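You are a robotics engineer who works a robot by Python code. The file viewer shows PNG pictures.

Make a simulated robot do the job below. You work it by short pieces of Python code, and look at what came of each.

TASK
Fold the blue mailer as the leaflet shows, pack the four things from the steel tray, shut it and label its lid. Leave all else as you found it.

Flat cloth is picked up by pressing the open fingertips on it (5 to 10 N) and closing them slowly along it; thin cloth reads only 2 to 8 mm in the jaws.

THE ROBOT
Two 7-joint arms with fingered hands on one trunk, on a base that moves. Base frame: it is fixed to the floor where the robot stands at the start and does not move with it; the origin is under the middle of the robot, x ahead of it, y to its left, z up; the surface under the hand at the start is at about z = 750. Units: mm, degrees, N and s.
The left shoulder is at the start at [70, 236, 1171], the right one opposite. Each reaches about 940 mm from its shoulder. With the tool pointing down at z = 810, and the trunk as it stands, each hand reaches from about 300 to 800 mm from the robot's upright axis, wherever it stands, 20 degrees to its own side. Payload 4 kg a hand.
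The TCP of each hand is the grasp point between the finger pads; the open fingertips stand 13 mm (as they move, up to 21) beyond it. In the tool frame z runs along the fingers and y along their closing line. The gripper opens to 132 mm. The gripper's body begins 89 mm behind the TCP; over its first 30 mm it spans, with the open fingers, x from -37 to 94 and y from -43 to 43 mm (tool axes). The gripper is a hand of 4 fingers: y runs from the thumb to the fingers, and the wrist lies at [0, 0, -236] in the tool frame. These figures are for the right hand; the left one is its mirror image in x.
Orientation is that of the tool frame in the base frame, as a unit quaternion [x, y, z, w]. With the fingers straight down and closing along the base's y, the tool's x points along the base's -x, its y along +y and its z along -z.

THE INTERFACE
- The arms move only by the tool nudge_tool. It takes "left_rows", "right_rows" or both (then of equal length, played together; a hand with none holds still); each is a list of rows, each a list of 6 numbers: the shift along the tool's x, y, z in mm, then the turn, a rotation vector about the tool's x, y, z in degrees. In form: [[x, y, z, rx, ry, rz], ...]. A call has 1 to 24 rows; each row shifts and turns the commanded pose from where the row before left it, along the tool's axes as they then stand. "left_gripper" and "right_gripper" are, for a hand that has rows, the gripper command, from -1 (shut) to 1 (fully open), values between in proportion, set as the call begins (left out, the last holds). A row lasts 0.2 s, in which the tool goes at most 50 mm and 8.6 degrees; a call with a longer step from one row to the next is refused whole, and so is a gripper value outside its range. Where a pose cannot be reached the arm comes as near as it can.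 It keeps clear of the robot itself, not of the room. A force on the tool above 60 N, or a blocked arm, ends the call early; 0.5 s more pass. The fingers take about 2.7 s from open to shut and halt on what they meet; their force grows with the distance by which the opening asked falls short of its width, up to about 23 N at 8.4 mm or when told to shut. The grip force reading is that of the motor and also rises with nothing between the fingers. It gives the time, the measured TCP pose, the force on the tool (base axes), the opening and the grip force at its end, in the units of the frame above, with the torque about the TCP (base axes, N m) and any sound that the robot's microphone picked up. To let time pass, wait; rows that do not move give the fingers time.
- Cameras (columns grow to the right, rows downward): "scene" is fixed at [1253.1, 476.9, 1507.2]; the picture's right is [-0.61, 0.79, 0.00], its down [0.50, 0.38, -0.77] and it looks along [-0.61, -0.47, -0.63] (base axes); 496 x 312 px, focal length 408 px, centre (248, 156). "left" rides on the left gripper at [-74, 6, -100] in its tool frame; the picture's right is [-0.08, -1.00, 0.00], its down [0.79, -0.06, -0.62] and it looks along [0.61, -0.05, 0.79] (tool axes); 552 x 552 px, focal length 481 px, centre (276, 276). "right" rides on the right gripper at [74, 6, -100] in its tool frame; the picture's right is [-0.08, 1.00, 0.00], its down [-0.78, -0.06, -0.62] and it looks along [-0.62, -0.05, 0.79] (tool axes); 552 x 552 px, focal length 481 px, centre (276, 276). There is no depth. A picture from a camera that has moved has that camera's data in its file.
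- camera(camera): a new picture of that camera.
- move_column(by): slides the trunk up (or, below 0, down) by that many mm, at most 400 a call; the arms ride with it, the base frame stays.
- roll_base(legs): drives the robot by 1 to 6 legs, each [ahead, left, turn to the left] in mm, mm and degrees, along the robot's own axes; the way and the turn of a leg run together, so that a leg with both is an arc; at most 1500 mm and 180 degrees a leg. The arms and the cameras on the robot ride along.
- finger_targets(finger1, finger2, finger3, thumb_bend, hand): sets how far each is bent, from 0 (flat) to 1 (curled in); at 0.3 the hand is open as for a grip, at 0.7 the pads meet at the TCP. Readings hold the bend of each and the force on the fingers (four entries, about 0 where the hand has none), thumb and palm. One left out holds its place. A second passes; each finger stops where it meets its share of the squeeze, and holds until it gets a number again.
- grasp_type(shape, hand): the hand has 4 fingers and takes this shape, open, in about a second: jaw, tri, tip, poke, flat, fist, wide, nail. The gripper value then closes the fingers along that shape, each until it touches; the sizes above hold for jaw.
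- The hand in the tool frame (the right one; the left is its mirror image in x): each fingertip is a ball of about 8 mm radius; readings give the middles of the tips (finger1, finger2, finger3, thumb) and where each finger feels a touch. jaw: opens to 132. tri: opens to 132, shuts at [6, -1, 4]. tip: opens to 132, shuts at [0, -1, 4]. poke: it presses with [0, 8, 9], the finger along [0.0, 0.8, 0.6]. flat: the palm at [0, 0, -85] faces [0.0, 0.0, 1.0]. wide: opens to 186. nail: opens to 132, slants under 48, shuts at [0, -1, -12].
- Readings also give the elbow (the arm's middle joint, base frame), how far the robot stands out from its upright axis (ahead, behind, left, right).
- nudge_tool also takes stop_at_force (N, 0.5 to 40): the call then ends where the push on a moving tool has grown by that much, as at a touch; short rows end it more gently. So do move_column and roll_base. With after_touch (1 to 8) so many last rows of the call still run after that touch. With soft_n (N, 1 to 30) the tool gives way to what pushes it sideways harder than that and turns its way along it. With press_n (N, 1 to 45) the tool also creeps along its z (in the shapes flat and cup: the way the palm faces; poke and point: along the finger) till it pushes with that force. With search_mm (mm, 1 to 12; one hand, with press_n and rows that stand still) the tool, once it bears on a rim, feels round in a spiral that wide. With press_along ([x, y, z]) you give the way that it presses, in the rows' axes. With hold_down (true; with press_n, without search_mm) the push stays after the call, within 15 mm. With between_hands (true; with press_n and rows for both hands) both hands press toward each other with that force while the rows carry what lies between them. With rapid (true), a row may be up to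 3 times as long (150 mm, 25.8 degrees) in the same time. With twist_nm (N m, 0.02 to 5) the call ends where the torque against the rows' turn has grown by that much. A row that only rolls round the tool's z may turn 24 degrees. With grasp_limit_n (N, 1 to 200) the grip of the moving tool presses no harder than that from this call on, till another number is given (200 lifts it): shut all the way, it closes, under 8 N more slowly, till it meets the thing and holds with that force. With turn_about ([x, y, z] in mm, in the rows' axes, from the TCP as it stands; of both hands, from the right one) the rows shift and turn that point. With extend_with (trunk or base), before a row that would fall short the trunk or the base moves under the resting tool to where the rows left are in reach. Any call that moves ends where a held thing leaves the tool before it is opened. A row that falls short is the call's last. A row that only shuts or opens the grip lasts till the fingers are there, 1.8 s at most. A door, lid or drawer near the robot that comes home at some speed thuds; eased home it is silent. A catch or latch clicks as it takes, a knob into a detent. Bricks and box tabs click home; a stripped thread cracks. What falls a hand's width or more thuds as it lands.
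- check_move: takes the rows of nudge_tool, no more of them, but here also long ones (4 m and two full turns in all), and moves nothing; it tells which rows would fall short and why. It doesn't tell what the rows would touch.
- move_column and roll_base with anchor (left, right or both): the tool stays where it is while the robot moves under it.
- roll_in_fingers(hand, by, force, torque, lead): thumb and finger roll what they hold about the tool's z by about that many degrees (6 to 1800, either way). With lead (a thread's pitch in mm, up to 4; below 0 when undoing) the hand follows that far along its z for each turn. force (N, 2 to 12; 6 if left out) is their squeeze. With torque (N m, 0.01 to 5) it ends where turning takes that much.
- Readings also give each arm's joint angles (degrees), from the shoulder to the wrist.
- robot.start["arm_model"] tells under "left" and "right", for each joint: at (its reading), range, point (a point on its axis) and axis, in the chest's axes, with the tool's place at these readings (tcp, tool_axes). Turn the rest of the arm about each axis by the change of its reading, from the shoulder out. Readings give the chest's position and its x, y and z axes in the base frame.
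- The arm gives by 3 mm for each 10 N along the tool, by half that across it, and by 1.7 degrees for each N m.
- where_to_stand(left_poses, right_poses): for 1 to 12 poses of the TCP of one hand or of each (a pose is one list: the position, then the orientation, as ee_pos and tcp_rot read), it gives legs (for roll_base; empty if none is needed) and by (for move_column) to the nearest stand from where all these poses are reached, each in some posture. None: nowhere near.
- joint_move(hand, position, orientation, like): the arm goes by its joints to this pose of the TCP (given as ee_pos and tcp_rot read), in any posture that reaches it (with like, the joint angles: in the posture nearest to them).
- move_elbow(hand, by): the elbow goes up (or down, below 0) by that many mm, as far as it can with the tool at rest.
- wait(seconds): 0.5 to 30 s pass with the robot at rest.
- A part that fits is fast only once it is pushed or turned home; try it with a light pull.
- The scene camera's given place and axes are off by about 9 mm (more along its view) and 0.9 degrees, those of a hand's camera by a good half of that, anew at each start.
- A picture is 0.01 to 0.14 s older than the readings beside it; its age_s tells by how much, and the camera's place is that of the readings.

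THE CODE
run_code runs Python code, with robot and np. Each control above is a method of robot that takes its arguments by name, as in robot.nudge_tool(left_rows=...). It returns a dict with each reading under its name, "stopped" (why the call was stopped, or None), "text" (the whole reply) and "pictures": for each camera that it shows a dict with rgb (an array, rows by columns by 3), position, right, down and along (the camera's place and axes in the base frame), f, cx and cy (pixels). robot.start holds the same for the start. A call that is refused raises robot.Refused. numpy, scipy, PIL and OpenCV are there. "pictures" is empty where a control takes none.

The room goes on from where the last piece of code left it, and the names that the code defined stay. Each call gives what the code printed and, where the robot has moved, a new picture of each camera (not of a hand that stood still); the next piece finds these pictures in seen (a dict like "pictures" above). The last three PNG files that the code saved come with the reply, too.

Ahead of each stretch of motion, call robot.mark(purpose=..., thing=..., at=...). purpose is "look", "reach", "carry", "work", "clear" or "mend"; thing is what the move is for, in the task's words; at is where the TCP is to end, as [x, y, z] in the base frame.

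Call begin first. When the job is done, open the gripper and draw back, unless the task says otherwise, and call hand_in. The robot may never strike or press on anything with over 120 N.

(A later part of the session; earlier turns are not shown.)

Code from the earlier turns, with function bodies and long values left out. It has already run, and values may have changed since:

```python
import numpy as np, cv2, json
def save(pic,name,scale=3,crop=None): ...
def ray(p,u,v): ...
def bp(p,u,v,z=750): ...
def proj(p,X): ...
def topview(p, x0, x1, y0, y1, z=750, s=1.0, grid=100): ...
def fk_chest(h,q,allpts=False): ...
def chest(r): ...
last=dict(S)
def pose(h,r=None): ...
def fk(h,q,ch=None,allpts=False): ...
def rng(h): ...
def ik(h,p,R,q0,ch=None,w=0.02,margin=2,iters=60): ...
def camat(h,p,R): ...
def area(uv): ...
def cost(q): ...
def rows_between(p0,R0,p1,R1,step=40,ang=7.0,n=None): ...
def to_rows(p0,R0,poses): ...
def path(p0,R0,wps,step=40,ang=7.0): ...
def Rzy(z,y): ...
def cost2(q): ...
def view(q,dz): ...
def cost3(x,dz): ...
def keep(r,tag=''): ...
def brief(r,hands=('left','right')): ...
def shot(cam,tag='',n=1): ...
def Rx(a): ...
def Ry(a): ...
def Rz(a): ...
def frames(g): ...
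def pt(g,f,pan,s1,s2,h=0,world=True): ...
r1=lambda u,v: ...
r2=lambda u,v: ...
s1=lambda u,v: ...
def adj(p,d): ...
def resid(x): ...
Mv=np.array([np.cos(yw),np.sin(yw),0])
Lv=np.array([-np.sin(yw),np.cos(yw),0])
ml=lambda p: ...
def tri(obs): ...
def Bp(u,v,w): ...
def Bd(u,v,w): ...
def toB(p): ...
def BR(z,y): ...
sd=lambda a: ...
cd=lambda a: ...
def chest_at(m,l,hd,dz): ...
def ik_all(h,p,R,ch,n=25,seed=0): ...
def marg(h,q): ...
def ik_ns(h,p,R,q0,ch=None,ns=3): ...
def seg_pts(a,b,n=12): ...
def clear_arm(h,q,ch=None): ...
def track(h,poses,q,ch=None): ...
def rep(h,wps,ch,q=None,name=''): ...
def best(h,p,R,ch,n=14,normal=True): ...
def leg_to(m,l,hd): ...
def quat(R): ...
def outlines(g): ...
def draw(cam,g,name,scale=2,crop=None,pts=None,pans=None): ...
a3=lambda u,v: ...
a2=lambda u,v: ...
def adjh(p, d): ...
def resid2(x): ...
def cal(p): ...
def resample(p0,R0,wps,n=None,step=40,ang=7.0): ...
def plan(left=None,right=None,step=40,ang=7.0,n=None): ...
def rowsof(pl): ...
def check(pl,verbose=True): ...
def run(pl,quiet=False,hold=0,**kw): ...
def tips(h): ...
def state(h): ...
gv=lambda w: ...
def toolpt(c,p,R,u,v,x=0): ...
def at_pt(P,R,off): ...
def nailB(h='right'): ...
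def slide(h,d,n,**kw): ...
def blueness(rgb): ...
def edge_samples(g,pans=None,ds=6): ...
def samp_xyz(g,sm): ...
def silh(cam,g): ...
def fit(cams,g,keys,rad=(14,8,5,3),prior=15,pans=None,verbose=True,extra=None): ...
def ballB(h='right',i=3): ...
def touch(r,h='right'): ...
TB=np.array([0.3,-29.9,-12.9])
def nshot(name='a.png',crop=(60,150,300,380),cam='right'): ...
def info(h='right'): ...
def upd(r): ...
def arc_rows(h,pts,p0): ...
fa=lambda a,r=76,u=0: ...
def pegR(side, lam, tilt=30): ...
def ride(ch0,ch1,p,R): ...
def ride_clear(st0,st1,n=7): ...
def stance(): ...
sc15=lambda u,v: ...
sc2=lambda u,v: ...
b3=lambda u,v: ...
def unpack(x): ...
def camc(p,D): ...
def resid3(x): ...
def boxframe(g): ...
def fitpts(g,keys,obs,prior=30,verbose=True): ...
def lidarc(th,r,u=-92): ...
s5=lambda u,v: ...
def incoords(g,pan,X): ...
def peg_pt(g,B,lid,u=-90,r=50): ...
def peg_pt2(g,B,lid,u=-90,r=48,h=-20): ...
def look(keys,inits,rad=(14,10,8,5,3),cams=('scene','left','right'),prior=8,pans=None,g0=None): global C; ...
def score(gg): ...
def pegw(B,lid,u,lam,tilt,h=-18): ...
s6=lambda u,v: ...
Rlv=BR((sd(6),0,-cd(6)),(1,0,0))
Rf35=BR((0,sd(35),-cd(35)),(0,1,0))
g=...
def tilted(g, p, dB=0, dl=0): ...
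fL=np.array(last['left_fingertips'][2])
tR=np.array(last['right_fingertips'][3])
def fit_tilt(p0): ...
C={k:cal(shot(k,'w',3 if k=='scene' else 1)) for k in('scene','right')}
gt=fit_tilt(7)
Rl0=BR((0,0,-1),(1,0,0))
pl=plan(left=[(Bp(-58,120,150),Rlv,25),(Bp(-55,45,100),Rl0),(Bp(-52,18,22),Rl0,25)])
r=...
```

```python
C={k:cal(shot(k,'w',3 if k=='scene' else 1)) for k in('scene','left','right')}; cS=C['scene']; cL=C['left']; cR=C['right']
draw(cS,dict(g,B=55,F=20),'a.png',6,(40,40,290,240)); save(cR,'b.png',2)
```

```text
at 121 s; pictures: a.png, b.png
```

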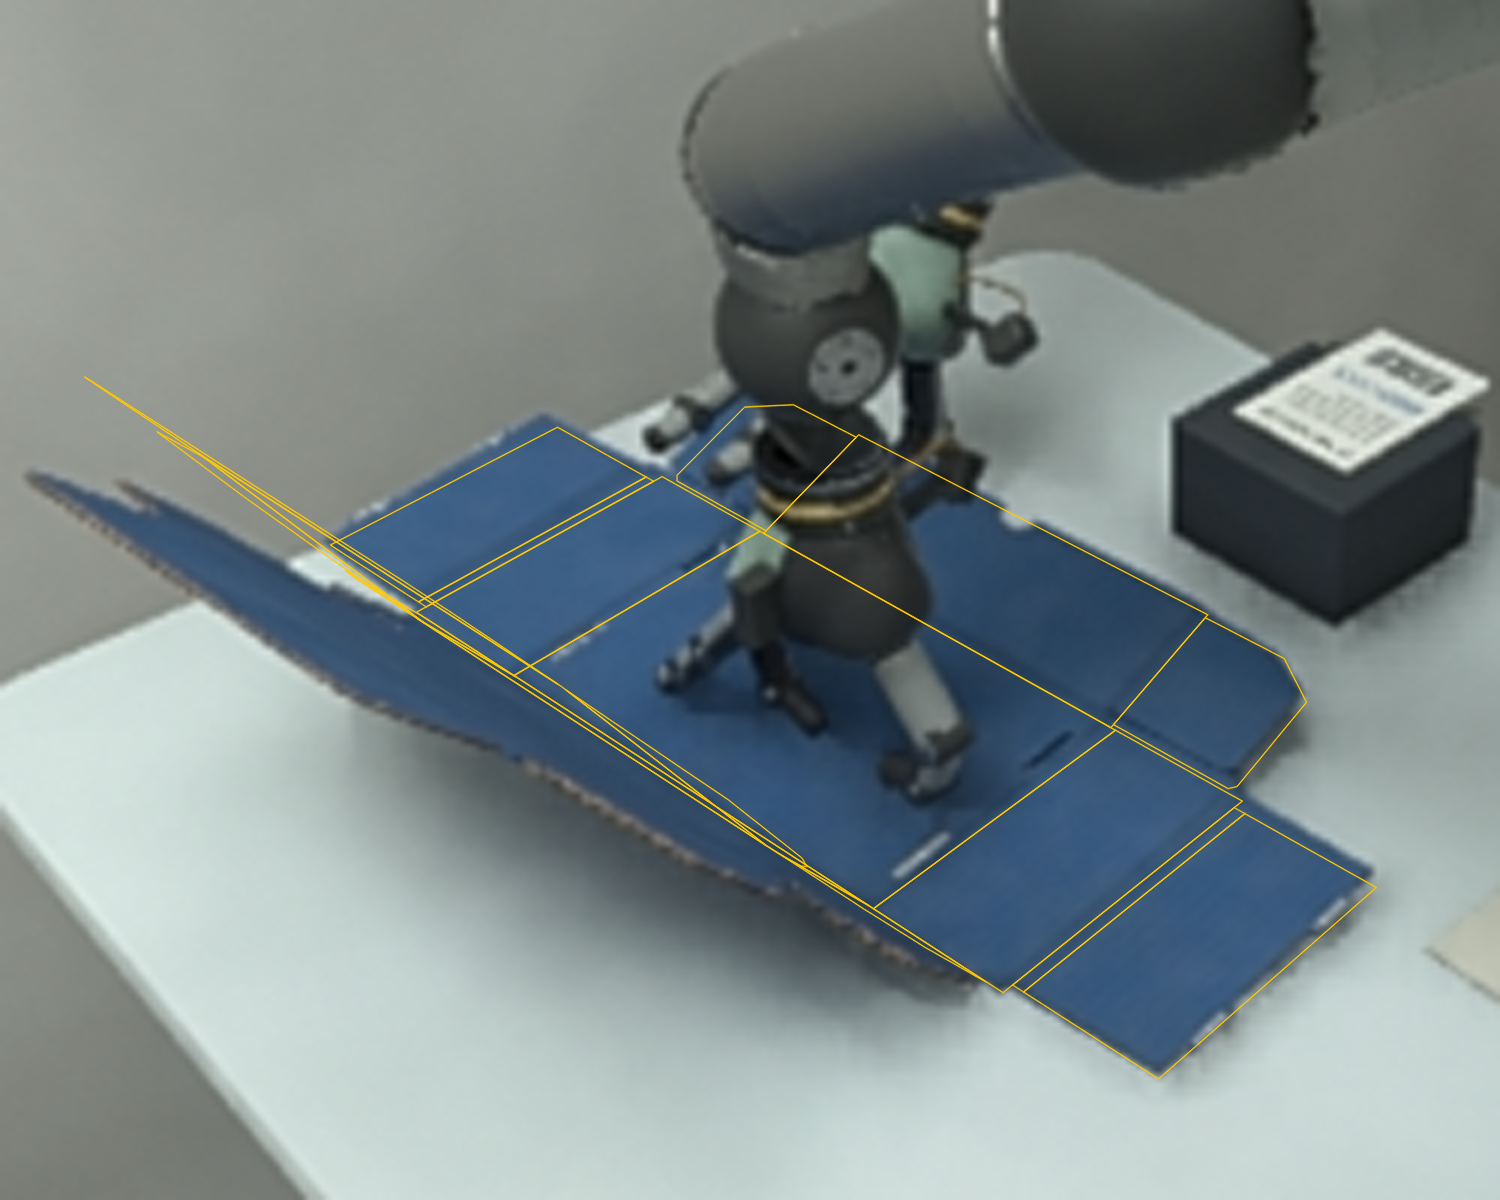

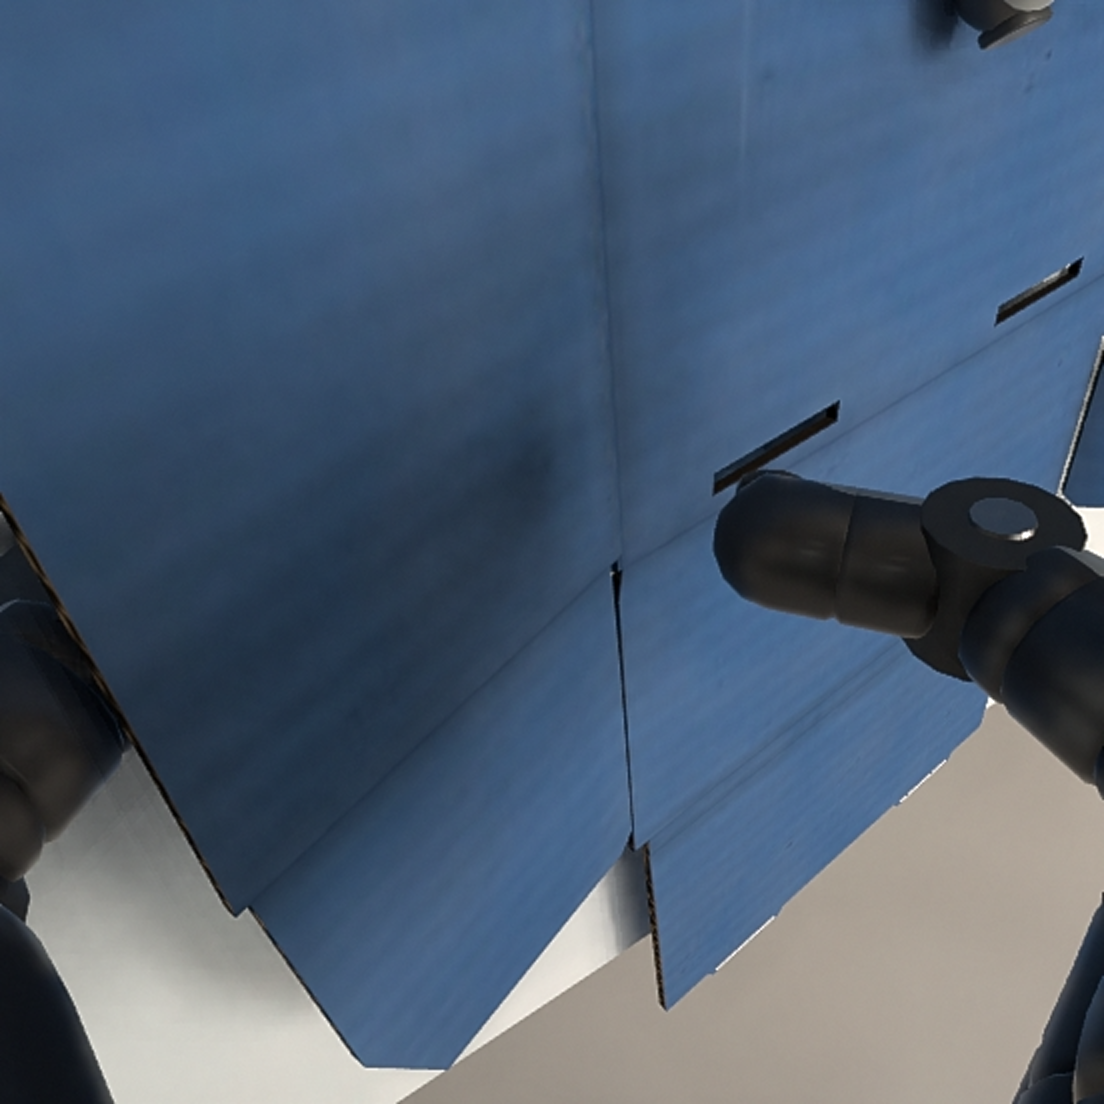

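```python
r=upd(robot.nudge_tool(left_rows=[[0]*6]*3,press_n=32,hold_down=True)); info('left'); state('left')
def farc(a,r,u=96,h=11): return Bp(u,-g['b']-r*cd(a)-h*sd(a),r*sd(a)-h*cd(a))
wps=[at_pt(farc(a,rr),Rf35,tR) for a,rr in((33,55),(42,59),(55,62),(70,62),(85,62))]
pl=plan(right=wps,step=14)
if check(pl):
    robot.mark(purpose='work',thing='mailer front wall',at=at_pt(farc(142,62),Rf35,tR)[0].tolist())
    r=run(pl); info(); state('left')
    C={k:cal(shot(k,'w',3 if k=='scene' else 1)) for k in('scene','right')}
    g2=fit(list(C.values()),dict(g,F=85,B=50),['x','y','yaw'],rad=(10,6,3),pans=['R2','L2','L','R']); draw(C['scene'],g2,'a.png',6,(40,40,290,240)); draw(C['right'],g2,'b.png',1.5)
```

```text
F [-2.8 -3.3 26.1] ff [0.0, 11.5, 0.1, 0.0, 15.2, 0.1] thumb [-80.1  17.3  11.6] tool [ -0.3 -29.8 -13.3] touch-rel [None, [0.0, -5.1, 9.1], None, [0.3, 0.3, 9.5]]
left tcpB [-50.2  17.6  -1.6] tipsB [[51.9, -5.3, 9.1], [-22.2, 17.7, 10.0], [50.6, 40.4, 10.0], [-80.1, 17.3, 11.6]] bend [0.01, 0.63, 0.02, 0.44] clear [455. 146. 143.  51.]
n 5 | every row is in reach
   right err 0.0 q [ 58.  62. -93. 125. -30. -42.  96.] clear wall/stand/disp/table [ 31. 331.  63.  70.]
t=123.2 stopped=None
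 R p=[569.1, -312.1, 812.2] F=[-4.9, 0.2, -4.6] w=39.7 ff=[0.1, 0.0, 0.0, 0.1, 5.2, 0.1] q=[56, 62, -93, 125, -27, -43, 93]
  | left_still pressing with: 32
  | left_touch: [-, [-0.7, 22.9, -3.0], -, [0.2, -28.4, -3.1]]
  | right_touch: [-, -, -, [3.1, -24.9, -3.5]]
  | right joints allow a turn about the tool's z of: [80.0, -280.0]
F [ 0.  -4.9 -4.6] ff [0.1, 0.0, 0.0, 0.1, 5.2, 0.1] thumb [  93.5 -103.6   52.1] tool [  1.1 -31.3 -11.8] touch-rel [None, None, None, [2.0, 6.4, 8.3]]
left tcpB [-49.9  17.2  -1.8] tipsB [[52.3, -5.4, 8.6], [-21.9, 17.3, 9.8], [50.9, 40.3, 9.7], [-78.6, 16.6, 10.0]] bend [0.01, 0.62, 0.02, 0.45] clear [453. 146. 141.  52.]
{'x': (646.0, 0.3), 'y': (-223.4, 0.3), 'yaw': (-2.1, 0.1)} [97, 41] rms 1.02
at 124 s; pictures: scene, right, a.png, b.png
```

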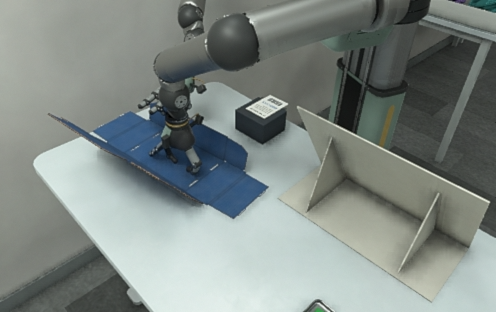

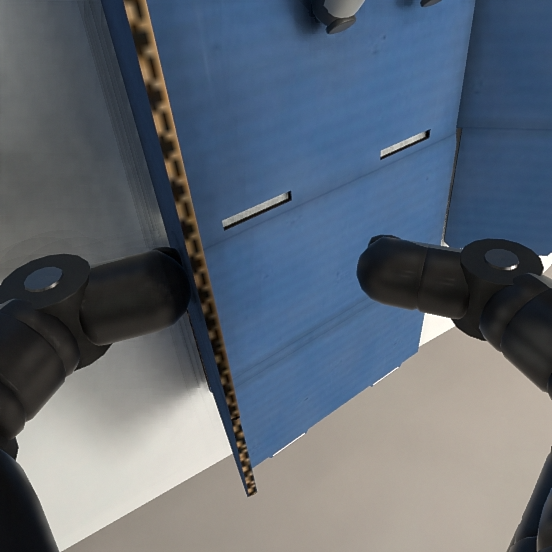

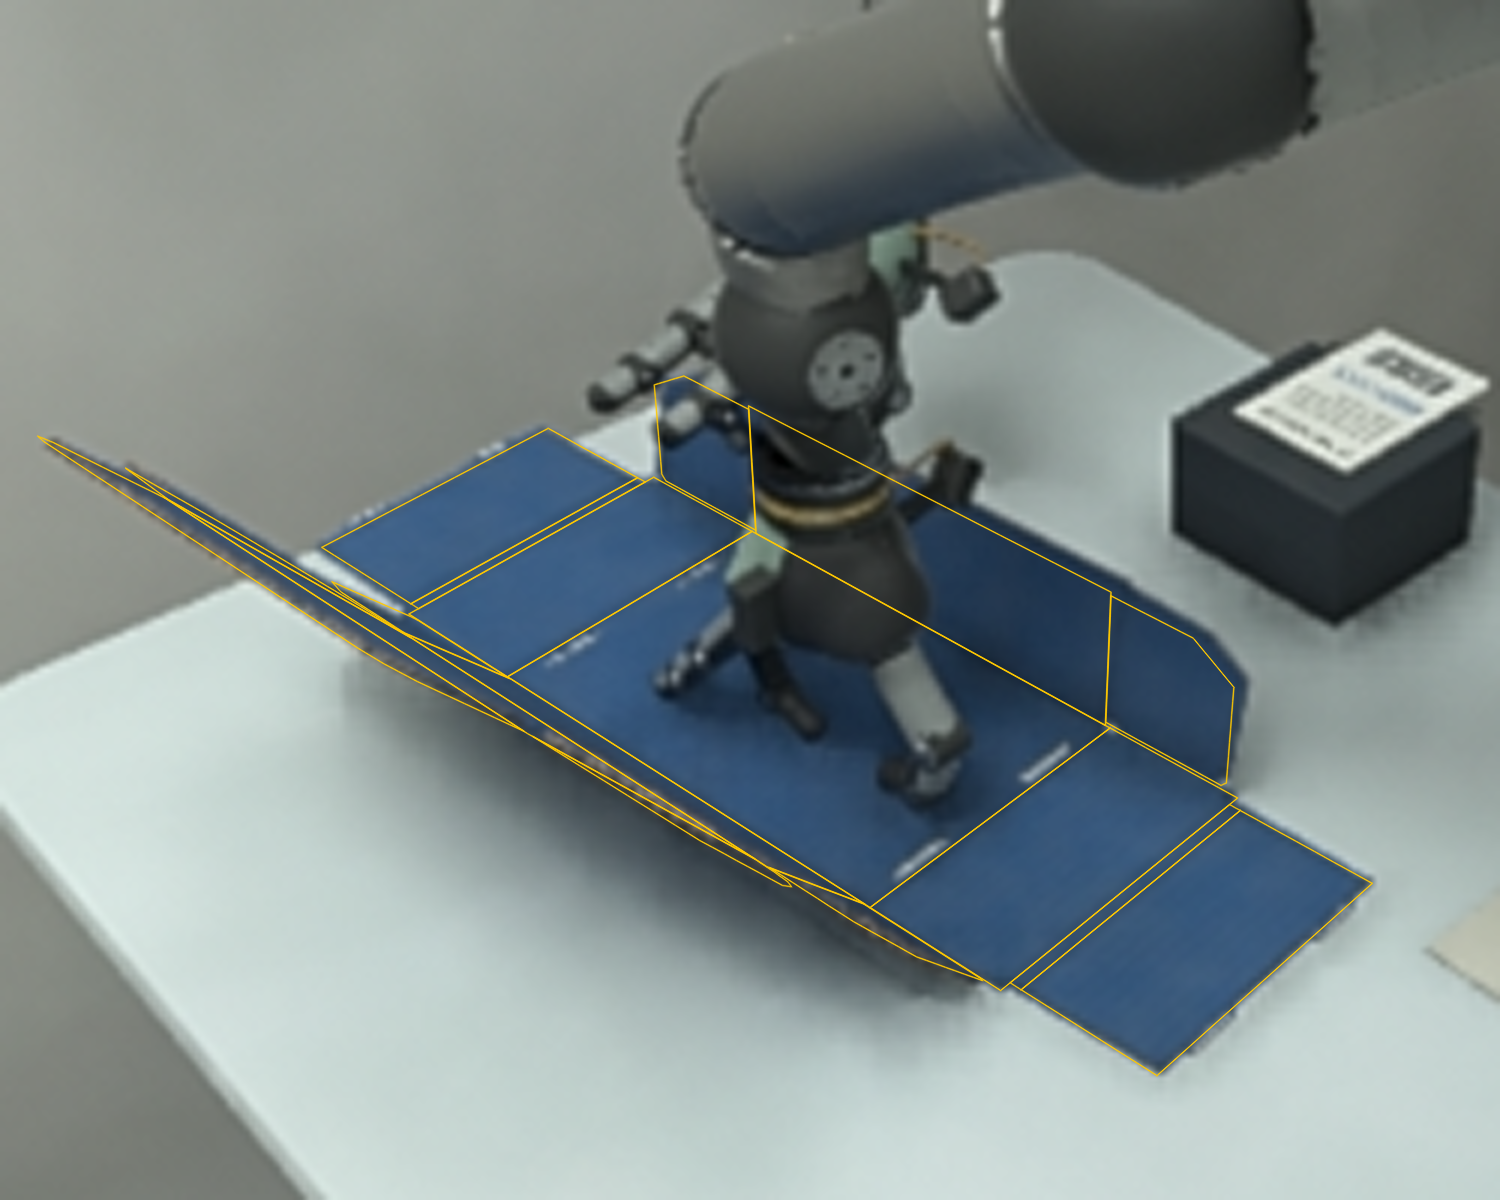

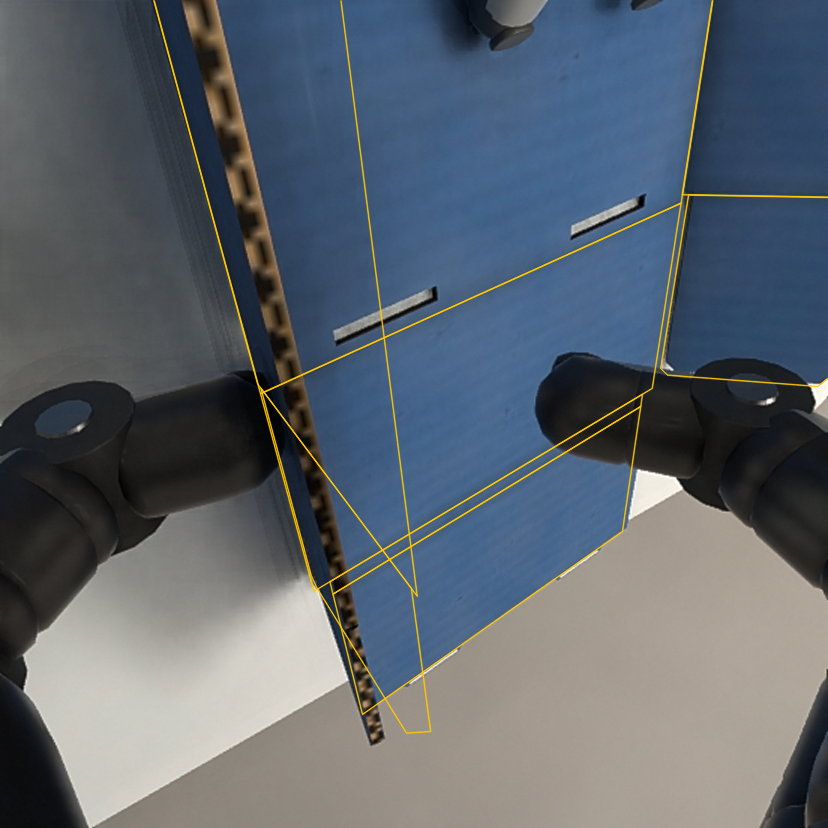

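```python
g=dict(g2,B=52.)
wps=[at_pt(farc(a,rr),Rf35,tR) for a,rr in((88,62),(102,62),(116,62),(128,62),(138,62),(147,62))]
pl=plan(right=wps,step=14)
if check(pl):
    r=run(pl,hold=2); info(); state('left')
    C={k:cal(shot(k,'w',3 if k=='scene' else 1)) for k in('scene','right')}
    g2=fit(list(C.values()),dict(g,F=140),['x','y','yaw'],rad=(10,6,3),pans=['R2','L2','L','R']); draw(C['scene'],g2,'a.png',6,(40,40,290,240)); draw(C['right'],g2,'b.png',1.5)
    print(incoords(g2,'F',tips('right')))
```

```text
n 6 | every row is in reach
   right err 0.0 q [ 59.  52. -91. 112. -33. -38.  97.] clear wall/stand/disp/table [ 34. 334. 107.  84.]
t=125.8 stopped=None
 R p=[641.2, -318.5, 806.8] F=[-8.1, -1.2, 6.3] w=40.0 ff=[0.0, 0.1, 0.0, 0.0, 12.7, 0.1] q=[60, 52, -92, 114, -34, -39, 99]
  | left_mean force: [1.14, 2.23, 30.68]
  | left_still pressing with: 32
  | left_touch: [-, [-2.1, 24.0, -3.0], -, [-0.3, -28.6, -3.6]]
  | right_mean force: [-8.39, -0.3, 4.93]
  | right_touch: [-, -, -, [6.1, -22.3, -4.9]]
  | right joints allow a turn about the tool's z of: [80.0, -290.0]
F [ 1.5 -8.1  6.3] ff [0.0, 0.1, 0.0, 0.0, 12.7, 0.1] thumb [ 95.1 -32.5  49.1] tool [ -0.1 -29.  -13. ] touch-rel [None, None, None, [6.2, 6.7, 8.1]]
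left tcpB [-51.5  17.7  -2.8] tipsB [[50.5, -5.6, 8.0], [-23.6, 17.6, 8.9], [49.3, 40.1, 9.1], [-80.5, 18.1, 10.0]] bend [0.01, 0.62, 0.02, 0.46] clear [454. 146. 144.  52.]
{'x': (648.1, 0.3), 'y': (-224.8, 0.3), 'yaw': (-1.3, 0.1)} [116, 32] rms 1.32
[[ 72.1 195.4   4.8]
 [ 94.1 121.4  -3.1]
 [118.  192.6   4.4]
 [ 93.3  64.9  -9.6]]
at 126 s; pictures: scene, right, a.png, b.png
```

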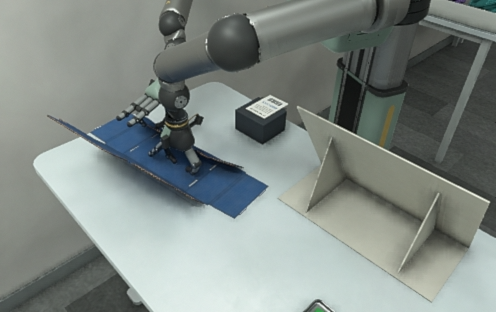

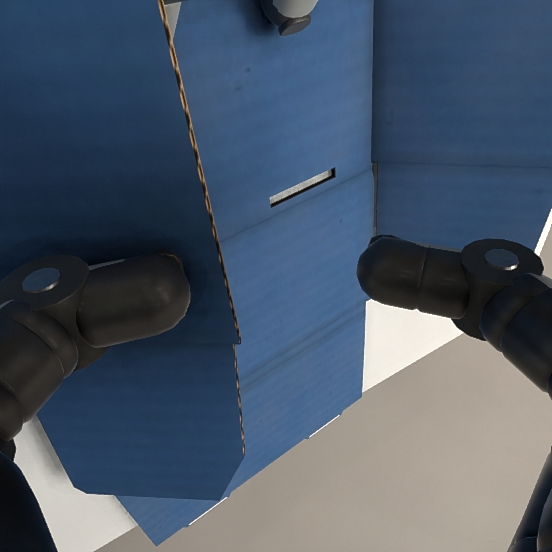

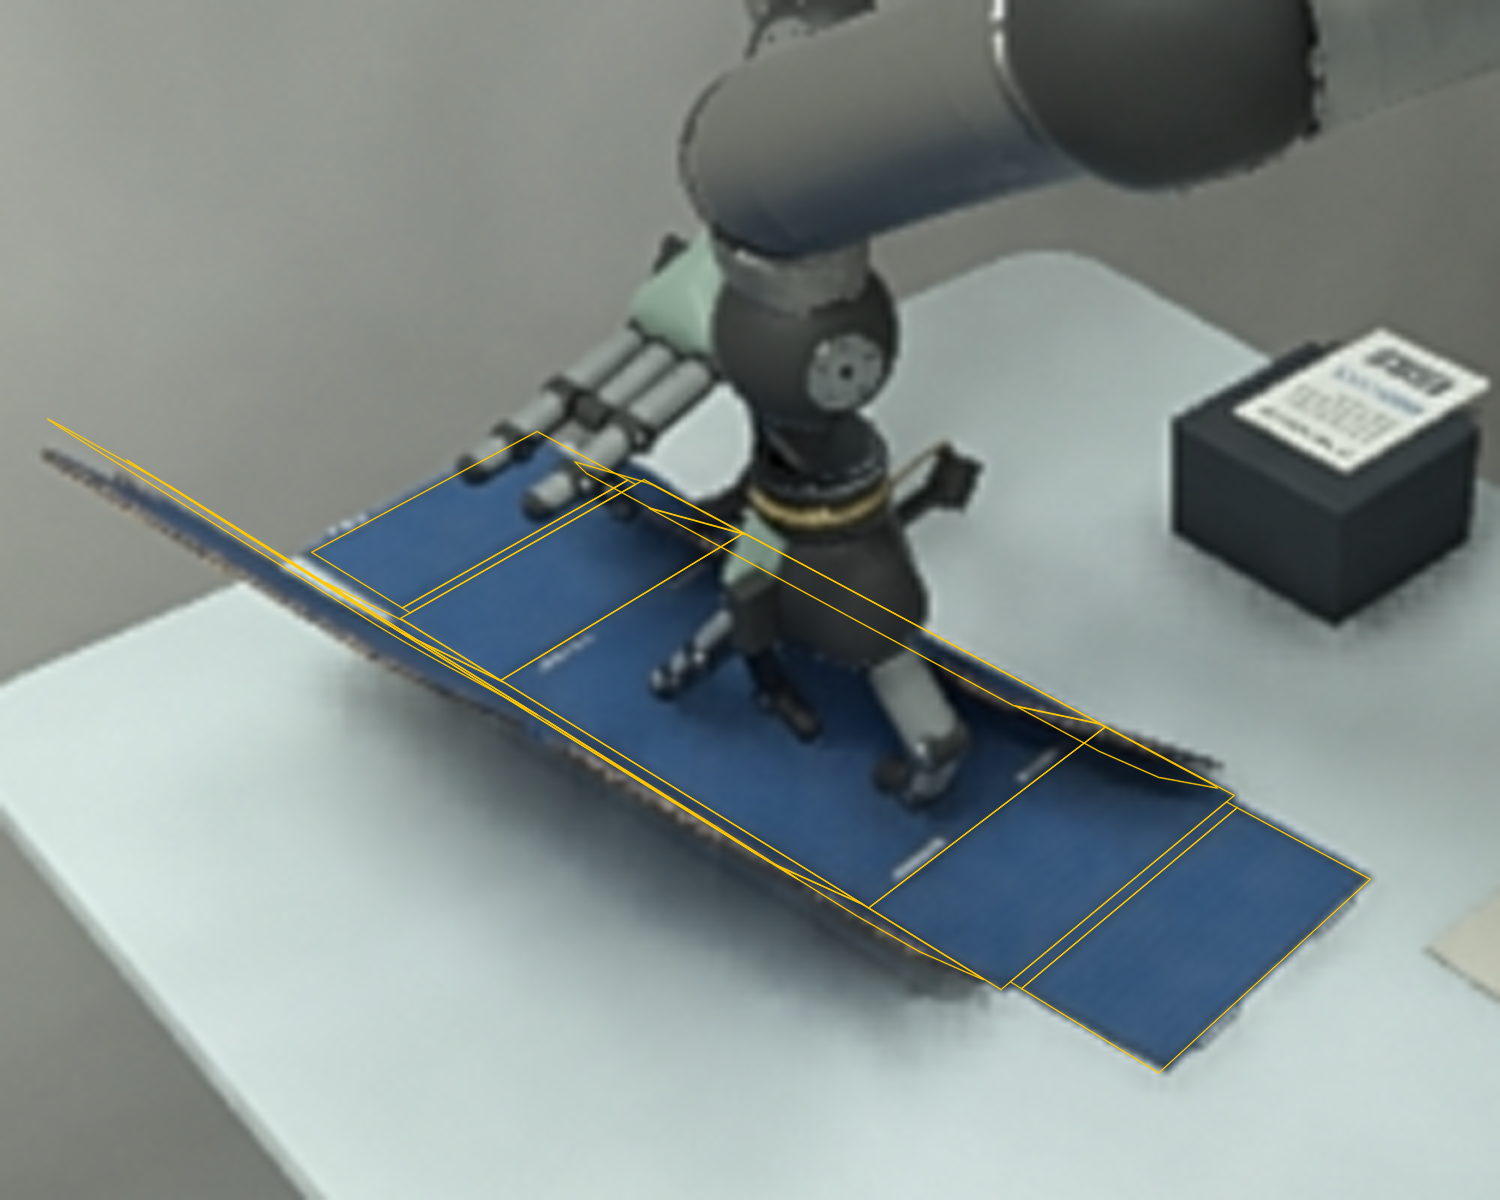

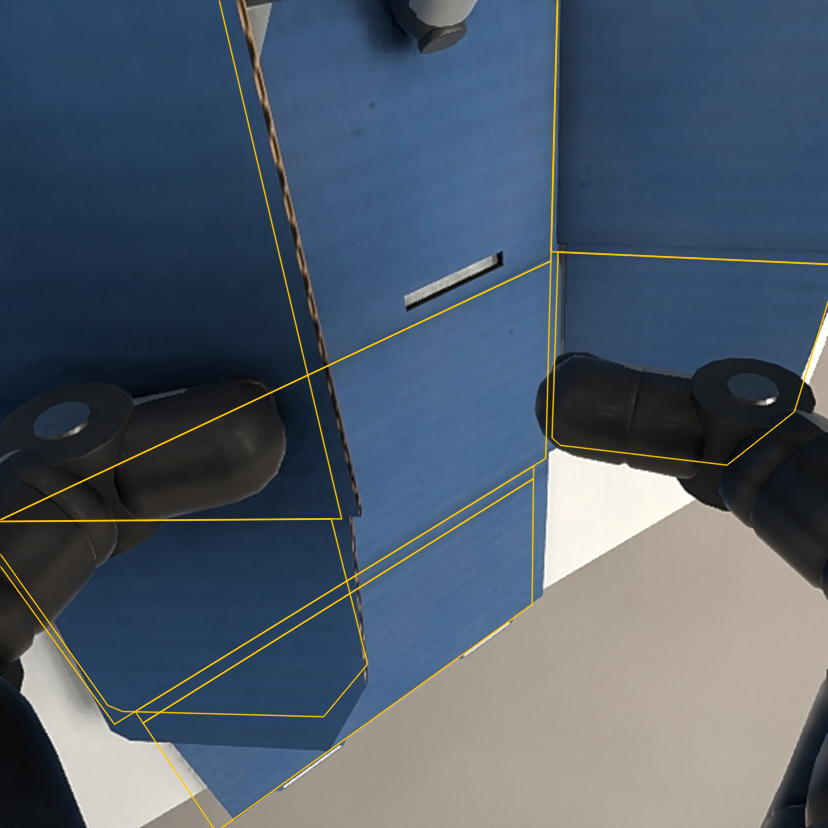

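```python
g=dict(g2)
wps=[at_pt(farc(a,rr),Rf35,tR) for a,rr in((125,62),(108,62),(92,62),(78,62),(68,62))]
robot.mark(purpose='clear',thing='mailer front wall',at=wps[-1][0].tolist())
r=run(plan(right=wps,step=20),hold=1); info()
C={k:cal(shot(k,'w',3 if k=='scene' else 1)) for k in('scene','right','left')}
g2=fit([C['scene'],C['right']],dict(g,F=80),['x','y','yaw'],rad=(10,6,3),pans=['R2','L2','L','R']); draw(C['scene'],g2,'a.png',6,(40,40,290,240)); draw(C['right'],g2,'b.png',1.5)
```

```text
t=128.2 stopped=None
 R p=[571.4, -319.9, 809.7] F=[1.0, -0.3, -0.7] w=39.5 ff=[0.0, 0.0, 0.0, 0.0, 0.1, 0.1] q=[56, 63, -93, 125, -28, -42, 93]
  | left_still pressing with: 32
  | left_touch: [-, [-0.9, 22.6, -3.1], -, [-0.3, -28.1, -3.9]]
  | right joints allow a turn about the tool's z of: [80.0, -280.0]
F [ 0.3  1.  -0.7] ff [0.0, 0.0, 0.0, 0.0, 0.1, 0.1] thumb [  95.8 -105.8   51.6] tool [  0.4 -29.4 -12.8] touch-rel [None, None, None, None]
{'x': (650.5, 0.2), 'y': (-224.7, 0.3), 'yaw': (-0.7, 0.1)} [111, 42] rms 1.1
at 128 s; pictures: scene, right, a.png, b.png
```

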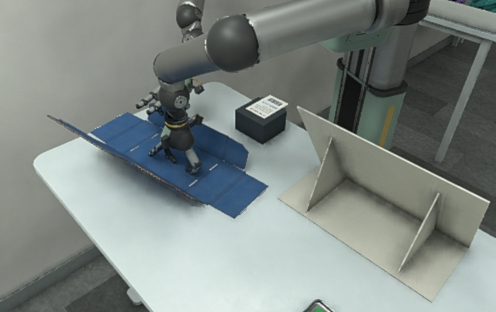

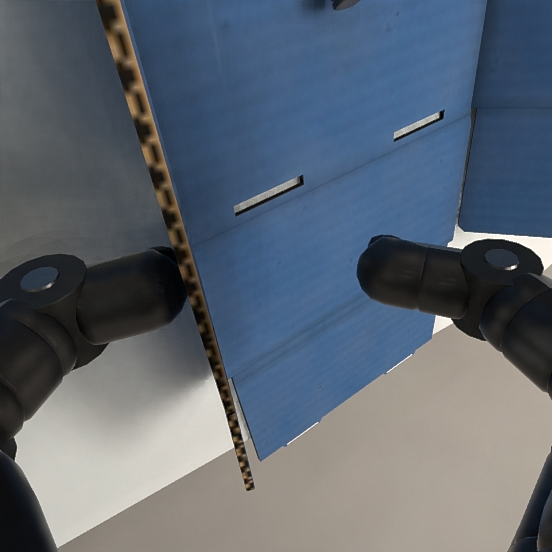

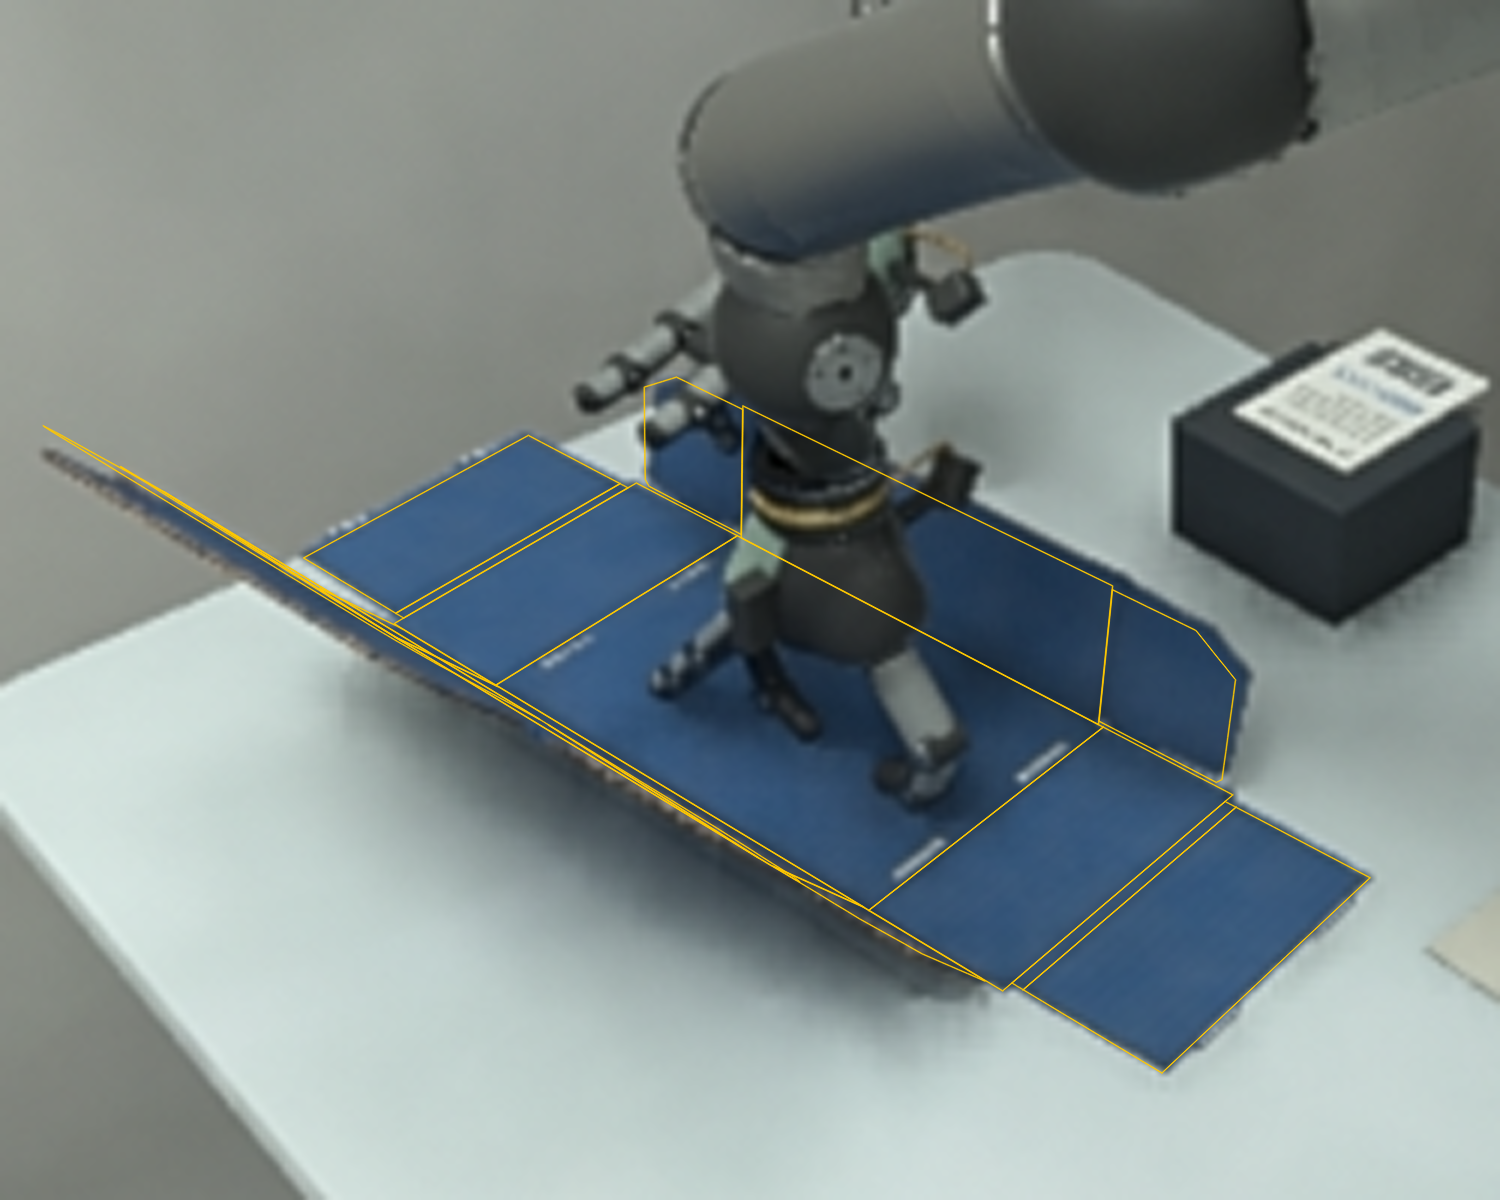

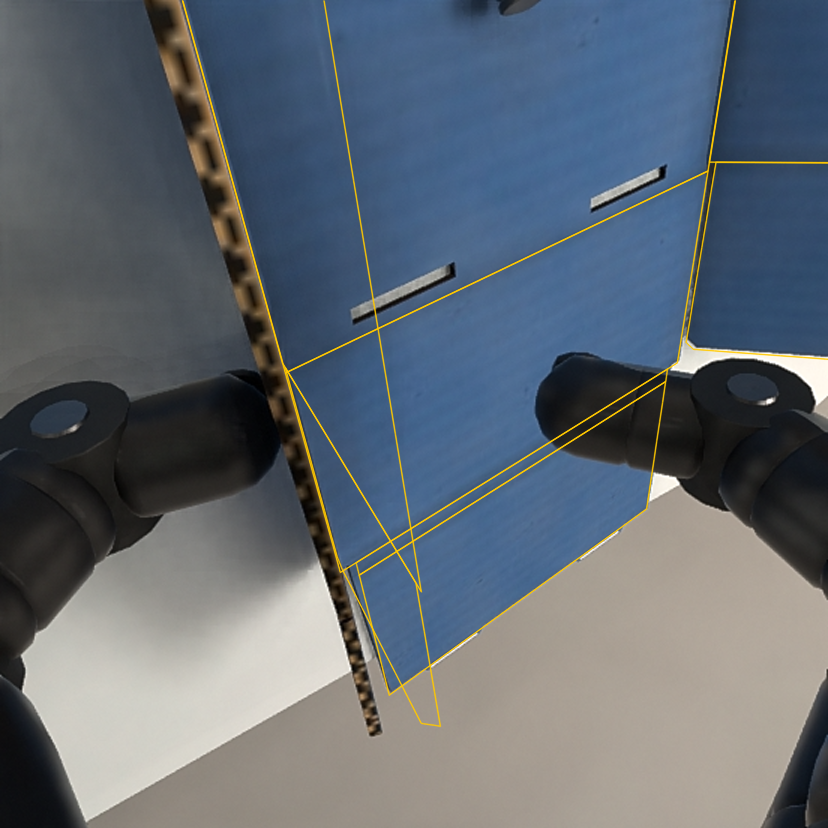

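```python
g=dict(g2,F=66.,B=51.,lid=4.,tuck=-3.)
def chain(pts,rads,n=4):
    out=[]
    for i in range(len(pts)-1):
        for t in np.linspace(0,1,n,endpoint=False): out.append([*(np.array(pts[i])*(1-t)+np.array(pts[i+1])*t),rads[i]*(1-t)+rads[i+1]*t])
    return out+[[*pts[-1],rads[-1]]]
FING={'flat':[(101,-11),(85,-28),(63,-52),(30,-89)],'nail':[(28.5,-11),(48,-24),(53,-52),(30,-89)],'open':[(74,5),(72,-18),(60,-47),(30,-89)],'shut':[(8,5),(20,-15),(35,-44),(30,-89)]}
THUMB={'nail':[(-30,-13),(-50,-23),(-60,-54),(-35,-89)],'open':[(-76,4),(-74,-20),(-60,-50),(-35,-89)],'shut':[(-10,4),(-22,-17),(-42,-45),(-35,-89)]}
def blend(D,a,b,t): return (np.array(D[a],float)*(1-t)+np.array(D[b],float)*t).tolist()
def handmodel(h,f=('flat','nail','flat'),t='nail'):
    sg=1 if h=='right' else -1; M={}
    for i,(x,k) in enumerate(zip((23,0,-23),f)): M['f%d'%(i+1)]=chain([(sg*x,y,z) for y,z in (FING[k] if isinstance(k,str) else k)],[8.5,10,11,12])
    M['th']=chain([(0,y,z) for y,z in (THUMB[t] if isinstance(t,str) else t)],[9.5,11,13,15])
    M['body']=[[0,0,-125,42],[0,0,-165,40],[0,0,-200,42],[0,0,-236,48],[sg*-40,20,-125,16]]
    M['cam']=[[sg*76,6,-108,21],[sg*50,6,-115,12]]
    return {k:np.array(v,float) for k,v in M.items()}
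def jawmodel(h,w):
    t=w/132; return handmodel(h,[blend(FING,'shut','open',t)]*3,blend(THUMB,'shut','open',t))
def place(M,p,R): return {k:np.c_[v[:,:3]@R.T+p,v[:,3]] for k,v in M.items()}
def pandist(g,X,pan,ol):
    c=incoords(g,pan,X[:,:3]); poly=np.array(ol,np.float32)
    d=np.array([max(0,-cv2.pointPolygonTest(poly,(float(a),float(b)),True)) for a,b in c[:,:2]])
    return np.hypot(d,np.abs(c[:,2]+1))-1-X[:,3]
def conflicts(g,H,others=None,lim=6,skip=()):
    out={}
    for part,X in H.items():
        for pan,ol in outlines(g).items():
            if (part,pan) in skip or pan in skip: continue
            d=pandist(g,X,pan,ol).min()
            if d<lim: out[part+'/'+pan]=round(float(d))
        d=(X[:,2]-X[:,3]-750).min()
        if d<1: out[part+'/table']=round(float(d))
        Q=np.stack([X[:,:3]@Mv,X[:,:3]@Lv,X[:,2]],1); d=(np.linalg.norm(np.maximum(0,np.maximum([300,-112,750.]-Q,Q-[442,5,845.])),axis=1)-X[:,3]).min()
        if d<10: out[part+'/disp']=round(float(d))
        for op,Y in (others or {}).items():
            d=(np.linalg.norm(X[:,None,:3]-Y[None,:,:3],axis=2)-X[:,None,3]-Y[None,:,3]).min()
            if d<12: out[part+'/other '+op]=round(float(d))
    return out
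def Ryt(yaw,tilt):
    # yaw 0: fingers toward +v, 90: toward -u ; tilt lowers the thumb
    d=np.array([-sd(yaw),cd(yaw),0]); return BR(d*sd(tilt)+[0,0,-cd(tilt)],d*cd(tilt)+[0,0,sd(tilt)])
def earpose(g,ear,beta,yaw,tilt,h=36,s=55,off=-12):
    gg=dict(g,**{ear:beta}); return gg,at_pt(pt(gg,frames(gg),ear,h,s,off),Ryt(yaw,tilt),TB)
HL=place(handmodel('left'),*pose('left'))
for name,MR in(('nail',handmodel('right')),('flat2',handmodel('right',('flat',)*3))):
    print(name)
    for b,yw_ in((0,30),(30,45),(60,65),(90,90),(115,108),(138,120)):
        gg,(p,R)=earpose(g,'eFR',b,yw_,35); print(' F',b,toB(p+R@TB),conflicts(gg,place(MR,p,R),HL))
    for b,yw_ in((0,140),(30,125),(60,110),(90,90),(115,72),(138,60)):
        gg,(p,R)=earpose(dict(g,eFR=66),'eBR',b,yw_,35,h=42); print(' B',b,toB(p+R@TB),conflicts(gg,place(MR,p,R),HL))
```

```text
nail
 F 0 [ 177.8 -105.1   28. ] {'th/eFR': 0}
 F 30 [176.5 -78.5  39.8] {'th/eFR': 1}
 F 60 [160.7 -56.1  49.8] {'th/eFR': 1}
 F 90 [134.8 -43.8  55.3] {'th/eFR': 1}
 F 115 [110.5 -43.9  55.2] {'th/eFR': 1}
 F 138 [ 90.  -52.3  51.5] {'th/eFR': 1}
 B 0 [177.8 115.2  25.1] {'th/eBR': 1, 'body/wR': -8}
 B 30 [176.5  92.6  43.4] {'th/eBR': 1}
 B 60 [160.7  73.5  58.8] {'th/eBR': 1}
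 B 90 [134.8  63.1  67.3] {'th/eBR': 1}
 B 115 [110.5  63.2  67.2] {'th/eBR': 1}
 B 138 [90.  70.3 61.4] {'th/eBR': 1}
flat2
 F 0 [ 177.8 -105.1   28. ] {'th/eFR': 0}
 F 30 [176.5 -78.5  39.8] {'th/eFR': 1}
 F 60 [160.7 -56.1  49.8] {'th/eFR': 1}
 F 90 [134.8 -43.8  55.3] {'th/eFR': 1}
 F 115 [110.5 -43.9  55.2] {'th/eFR': 1}
 F 138 [ 90.  -52.3  51.5] {'th/eFR': 1}
 B 0 [177.8 115.2  25.1] {'th/eBR': 1, 'body/wR': -8}
 B 30 [176.5  92.6  43.4] {'th/eBR': 1}
 B 60 [160.7  73.5  58.8] {'th/eBR': 1}
 B 90 [134.8  63.1  67.3] {'th/eBR': 1}
 B 115 [110.5  63.2  67.2] {'th/eBR': 1}
 B 138 [90.  70.3 61.4] {'th/eBR': 1}
at 128 s; pictures: none, as the robot has not moved
```

```python
wps=[earpose(g,'eFR',0,25,35,off=-22)[1]+(30,)]+[earpose(g,'eFR',b,y_,35)[1] for b,y_ in((5,35),(30,48),(60,66),(90,88),(115,104),(137,115))]
pl=plan(right=wps,step=18,ang=8.3)
if check(pl):
    robot.mark(purpose='work',thing='mailer right front ear',at=wps[-1][0].tolist())
    r=run(pl); info()
    for i in range(3):
        r=upd(robot.wait(seconds=1.5)); print(r['clock'],last['right_finger forces'],last.get('right_mean force'),last['right_contact_force'])
    C={k:cal(shot(k,'w',3 if k=='scene' else 1)) for k in('scene','right')}; gg=dict(g,eFR=135); draw(C['right'],gg,'b.png',1.5)
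```

```text
n 15 | every row is in reach
   right err 0.0 q [  86.   27. -120.   74.  -62.   40.   -5.] clear wall/stand/disp/table [ 24. 368. 105.  68.]
t=131.7 stopped=None
 R p=[582.5, -286.2, 810.5] F=[0.8, -1.7, -0.5] w=39.5 ff=[0.0, 0.0, 0.0, 0.1, 0.9, 0.1] q=[84, 28, -115, 75, -65, 36, -7]
  | left_still pressing with: 32
  | left_touch: [-, [-0.6, 24.1, -3.3], -, [0.6, -28.6, -4.1]]
  | right_touch: [-, -, -, [5.8, -23.3, -2.6]]
  | right joints allow a turn about the tool's z of: [180.0, -180.0]
F [ 1.7  0.8 -0.5] ff [0.0, 0.0, 0.0, 0.1, 0.9, 0.1] thumb [ 90.9 -54.   52.8] tool [  0.2 -29.3 -12.9] touch-rel [None, None, None, [5.6, 6.0, 10.3]]
133.2 [0.0, 0.1, 0.0, 0.0, 0.6, 0.1] [0.43, -0.73, 0.23] [0.5, 0.1, 0.7]
134.7 [0.1, 0.0, 0.0, 0.0, 0.7, 0.1] [0.64, -0.55, 0.4] [-0.2, -0.9, 1.2]
136.3 [0.0, 0.1, 0.0, 0.0, 0.7, 0.0] [0.41, -0.81, 0.15] [0.9, -0.8, -0.1]
at 136 s; pictures: scene, right, b.png
```

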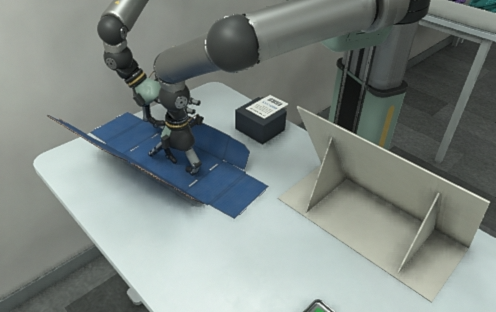

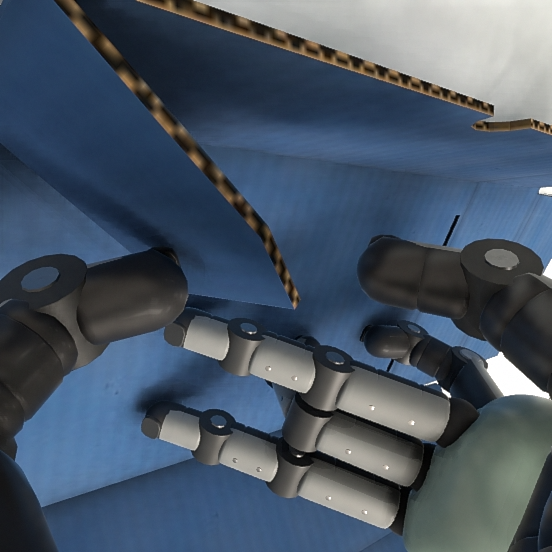

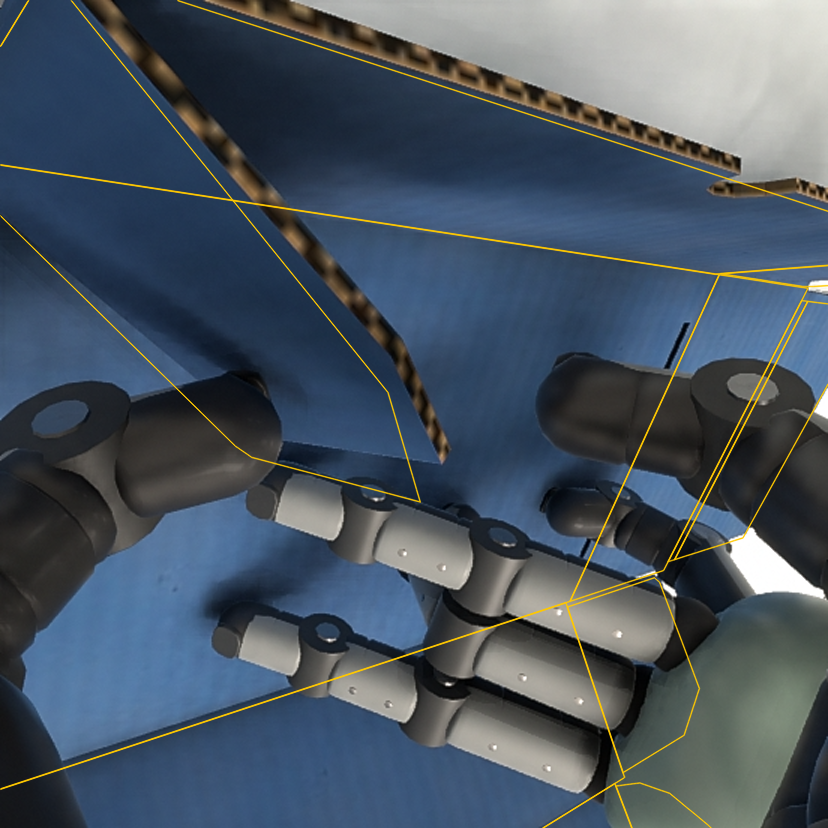

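```python
wps=[earpose(g,'eFR',b,y_,35)[1] for b,y_ in((115,108),(90,102),(68,100))]+[(Bp(185,-10,75),Ryt(100,38))]
robot.mark(purpose='clear',thing='mailer right front ear',at=wps[-1][0].tolist())
r=run(plan(right=wps,step=25)); info()
C={k:cal(shot(k,'w',3 if k=='scene' else 1)) for k in('scene','right')}; gg=dict(g,eFR=75,F=64); draw(C['scene'],gg,'a.png',7,(90,80,290,230)); draw(C['right'],gg,'b.png',1.5)
```

```text
t=138.0 stopped=None
 R p=[640.9, -409.3, 824.0] F=[0.7, -0.6, 0.4] w=39.2 ff=[0.0, 0.0, 0.1, 0.1, 0.1, 0.0] q=[84, 16, -138, 36, -61, 72, -13]
  | left_still pressing with: 32
  | left_touch: [-, [-0.4, 24.3, -3.0], -, [-0.3, -29.4, -4.0]]
  | right joints allow a turn about the tool's z of: [200.0, -180.0]
F [0.6 0.7 0.4] ff [0.0, 0.0, 0.1, 0.1, 0.1, 0.0] thumb [215.3  -1.6  62.8] tool [ -0.5 -30.3 -11.8] touch-rel [None, None, None, None]
at 138 s; pictures: scene, right, a.png, b.png
```

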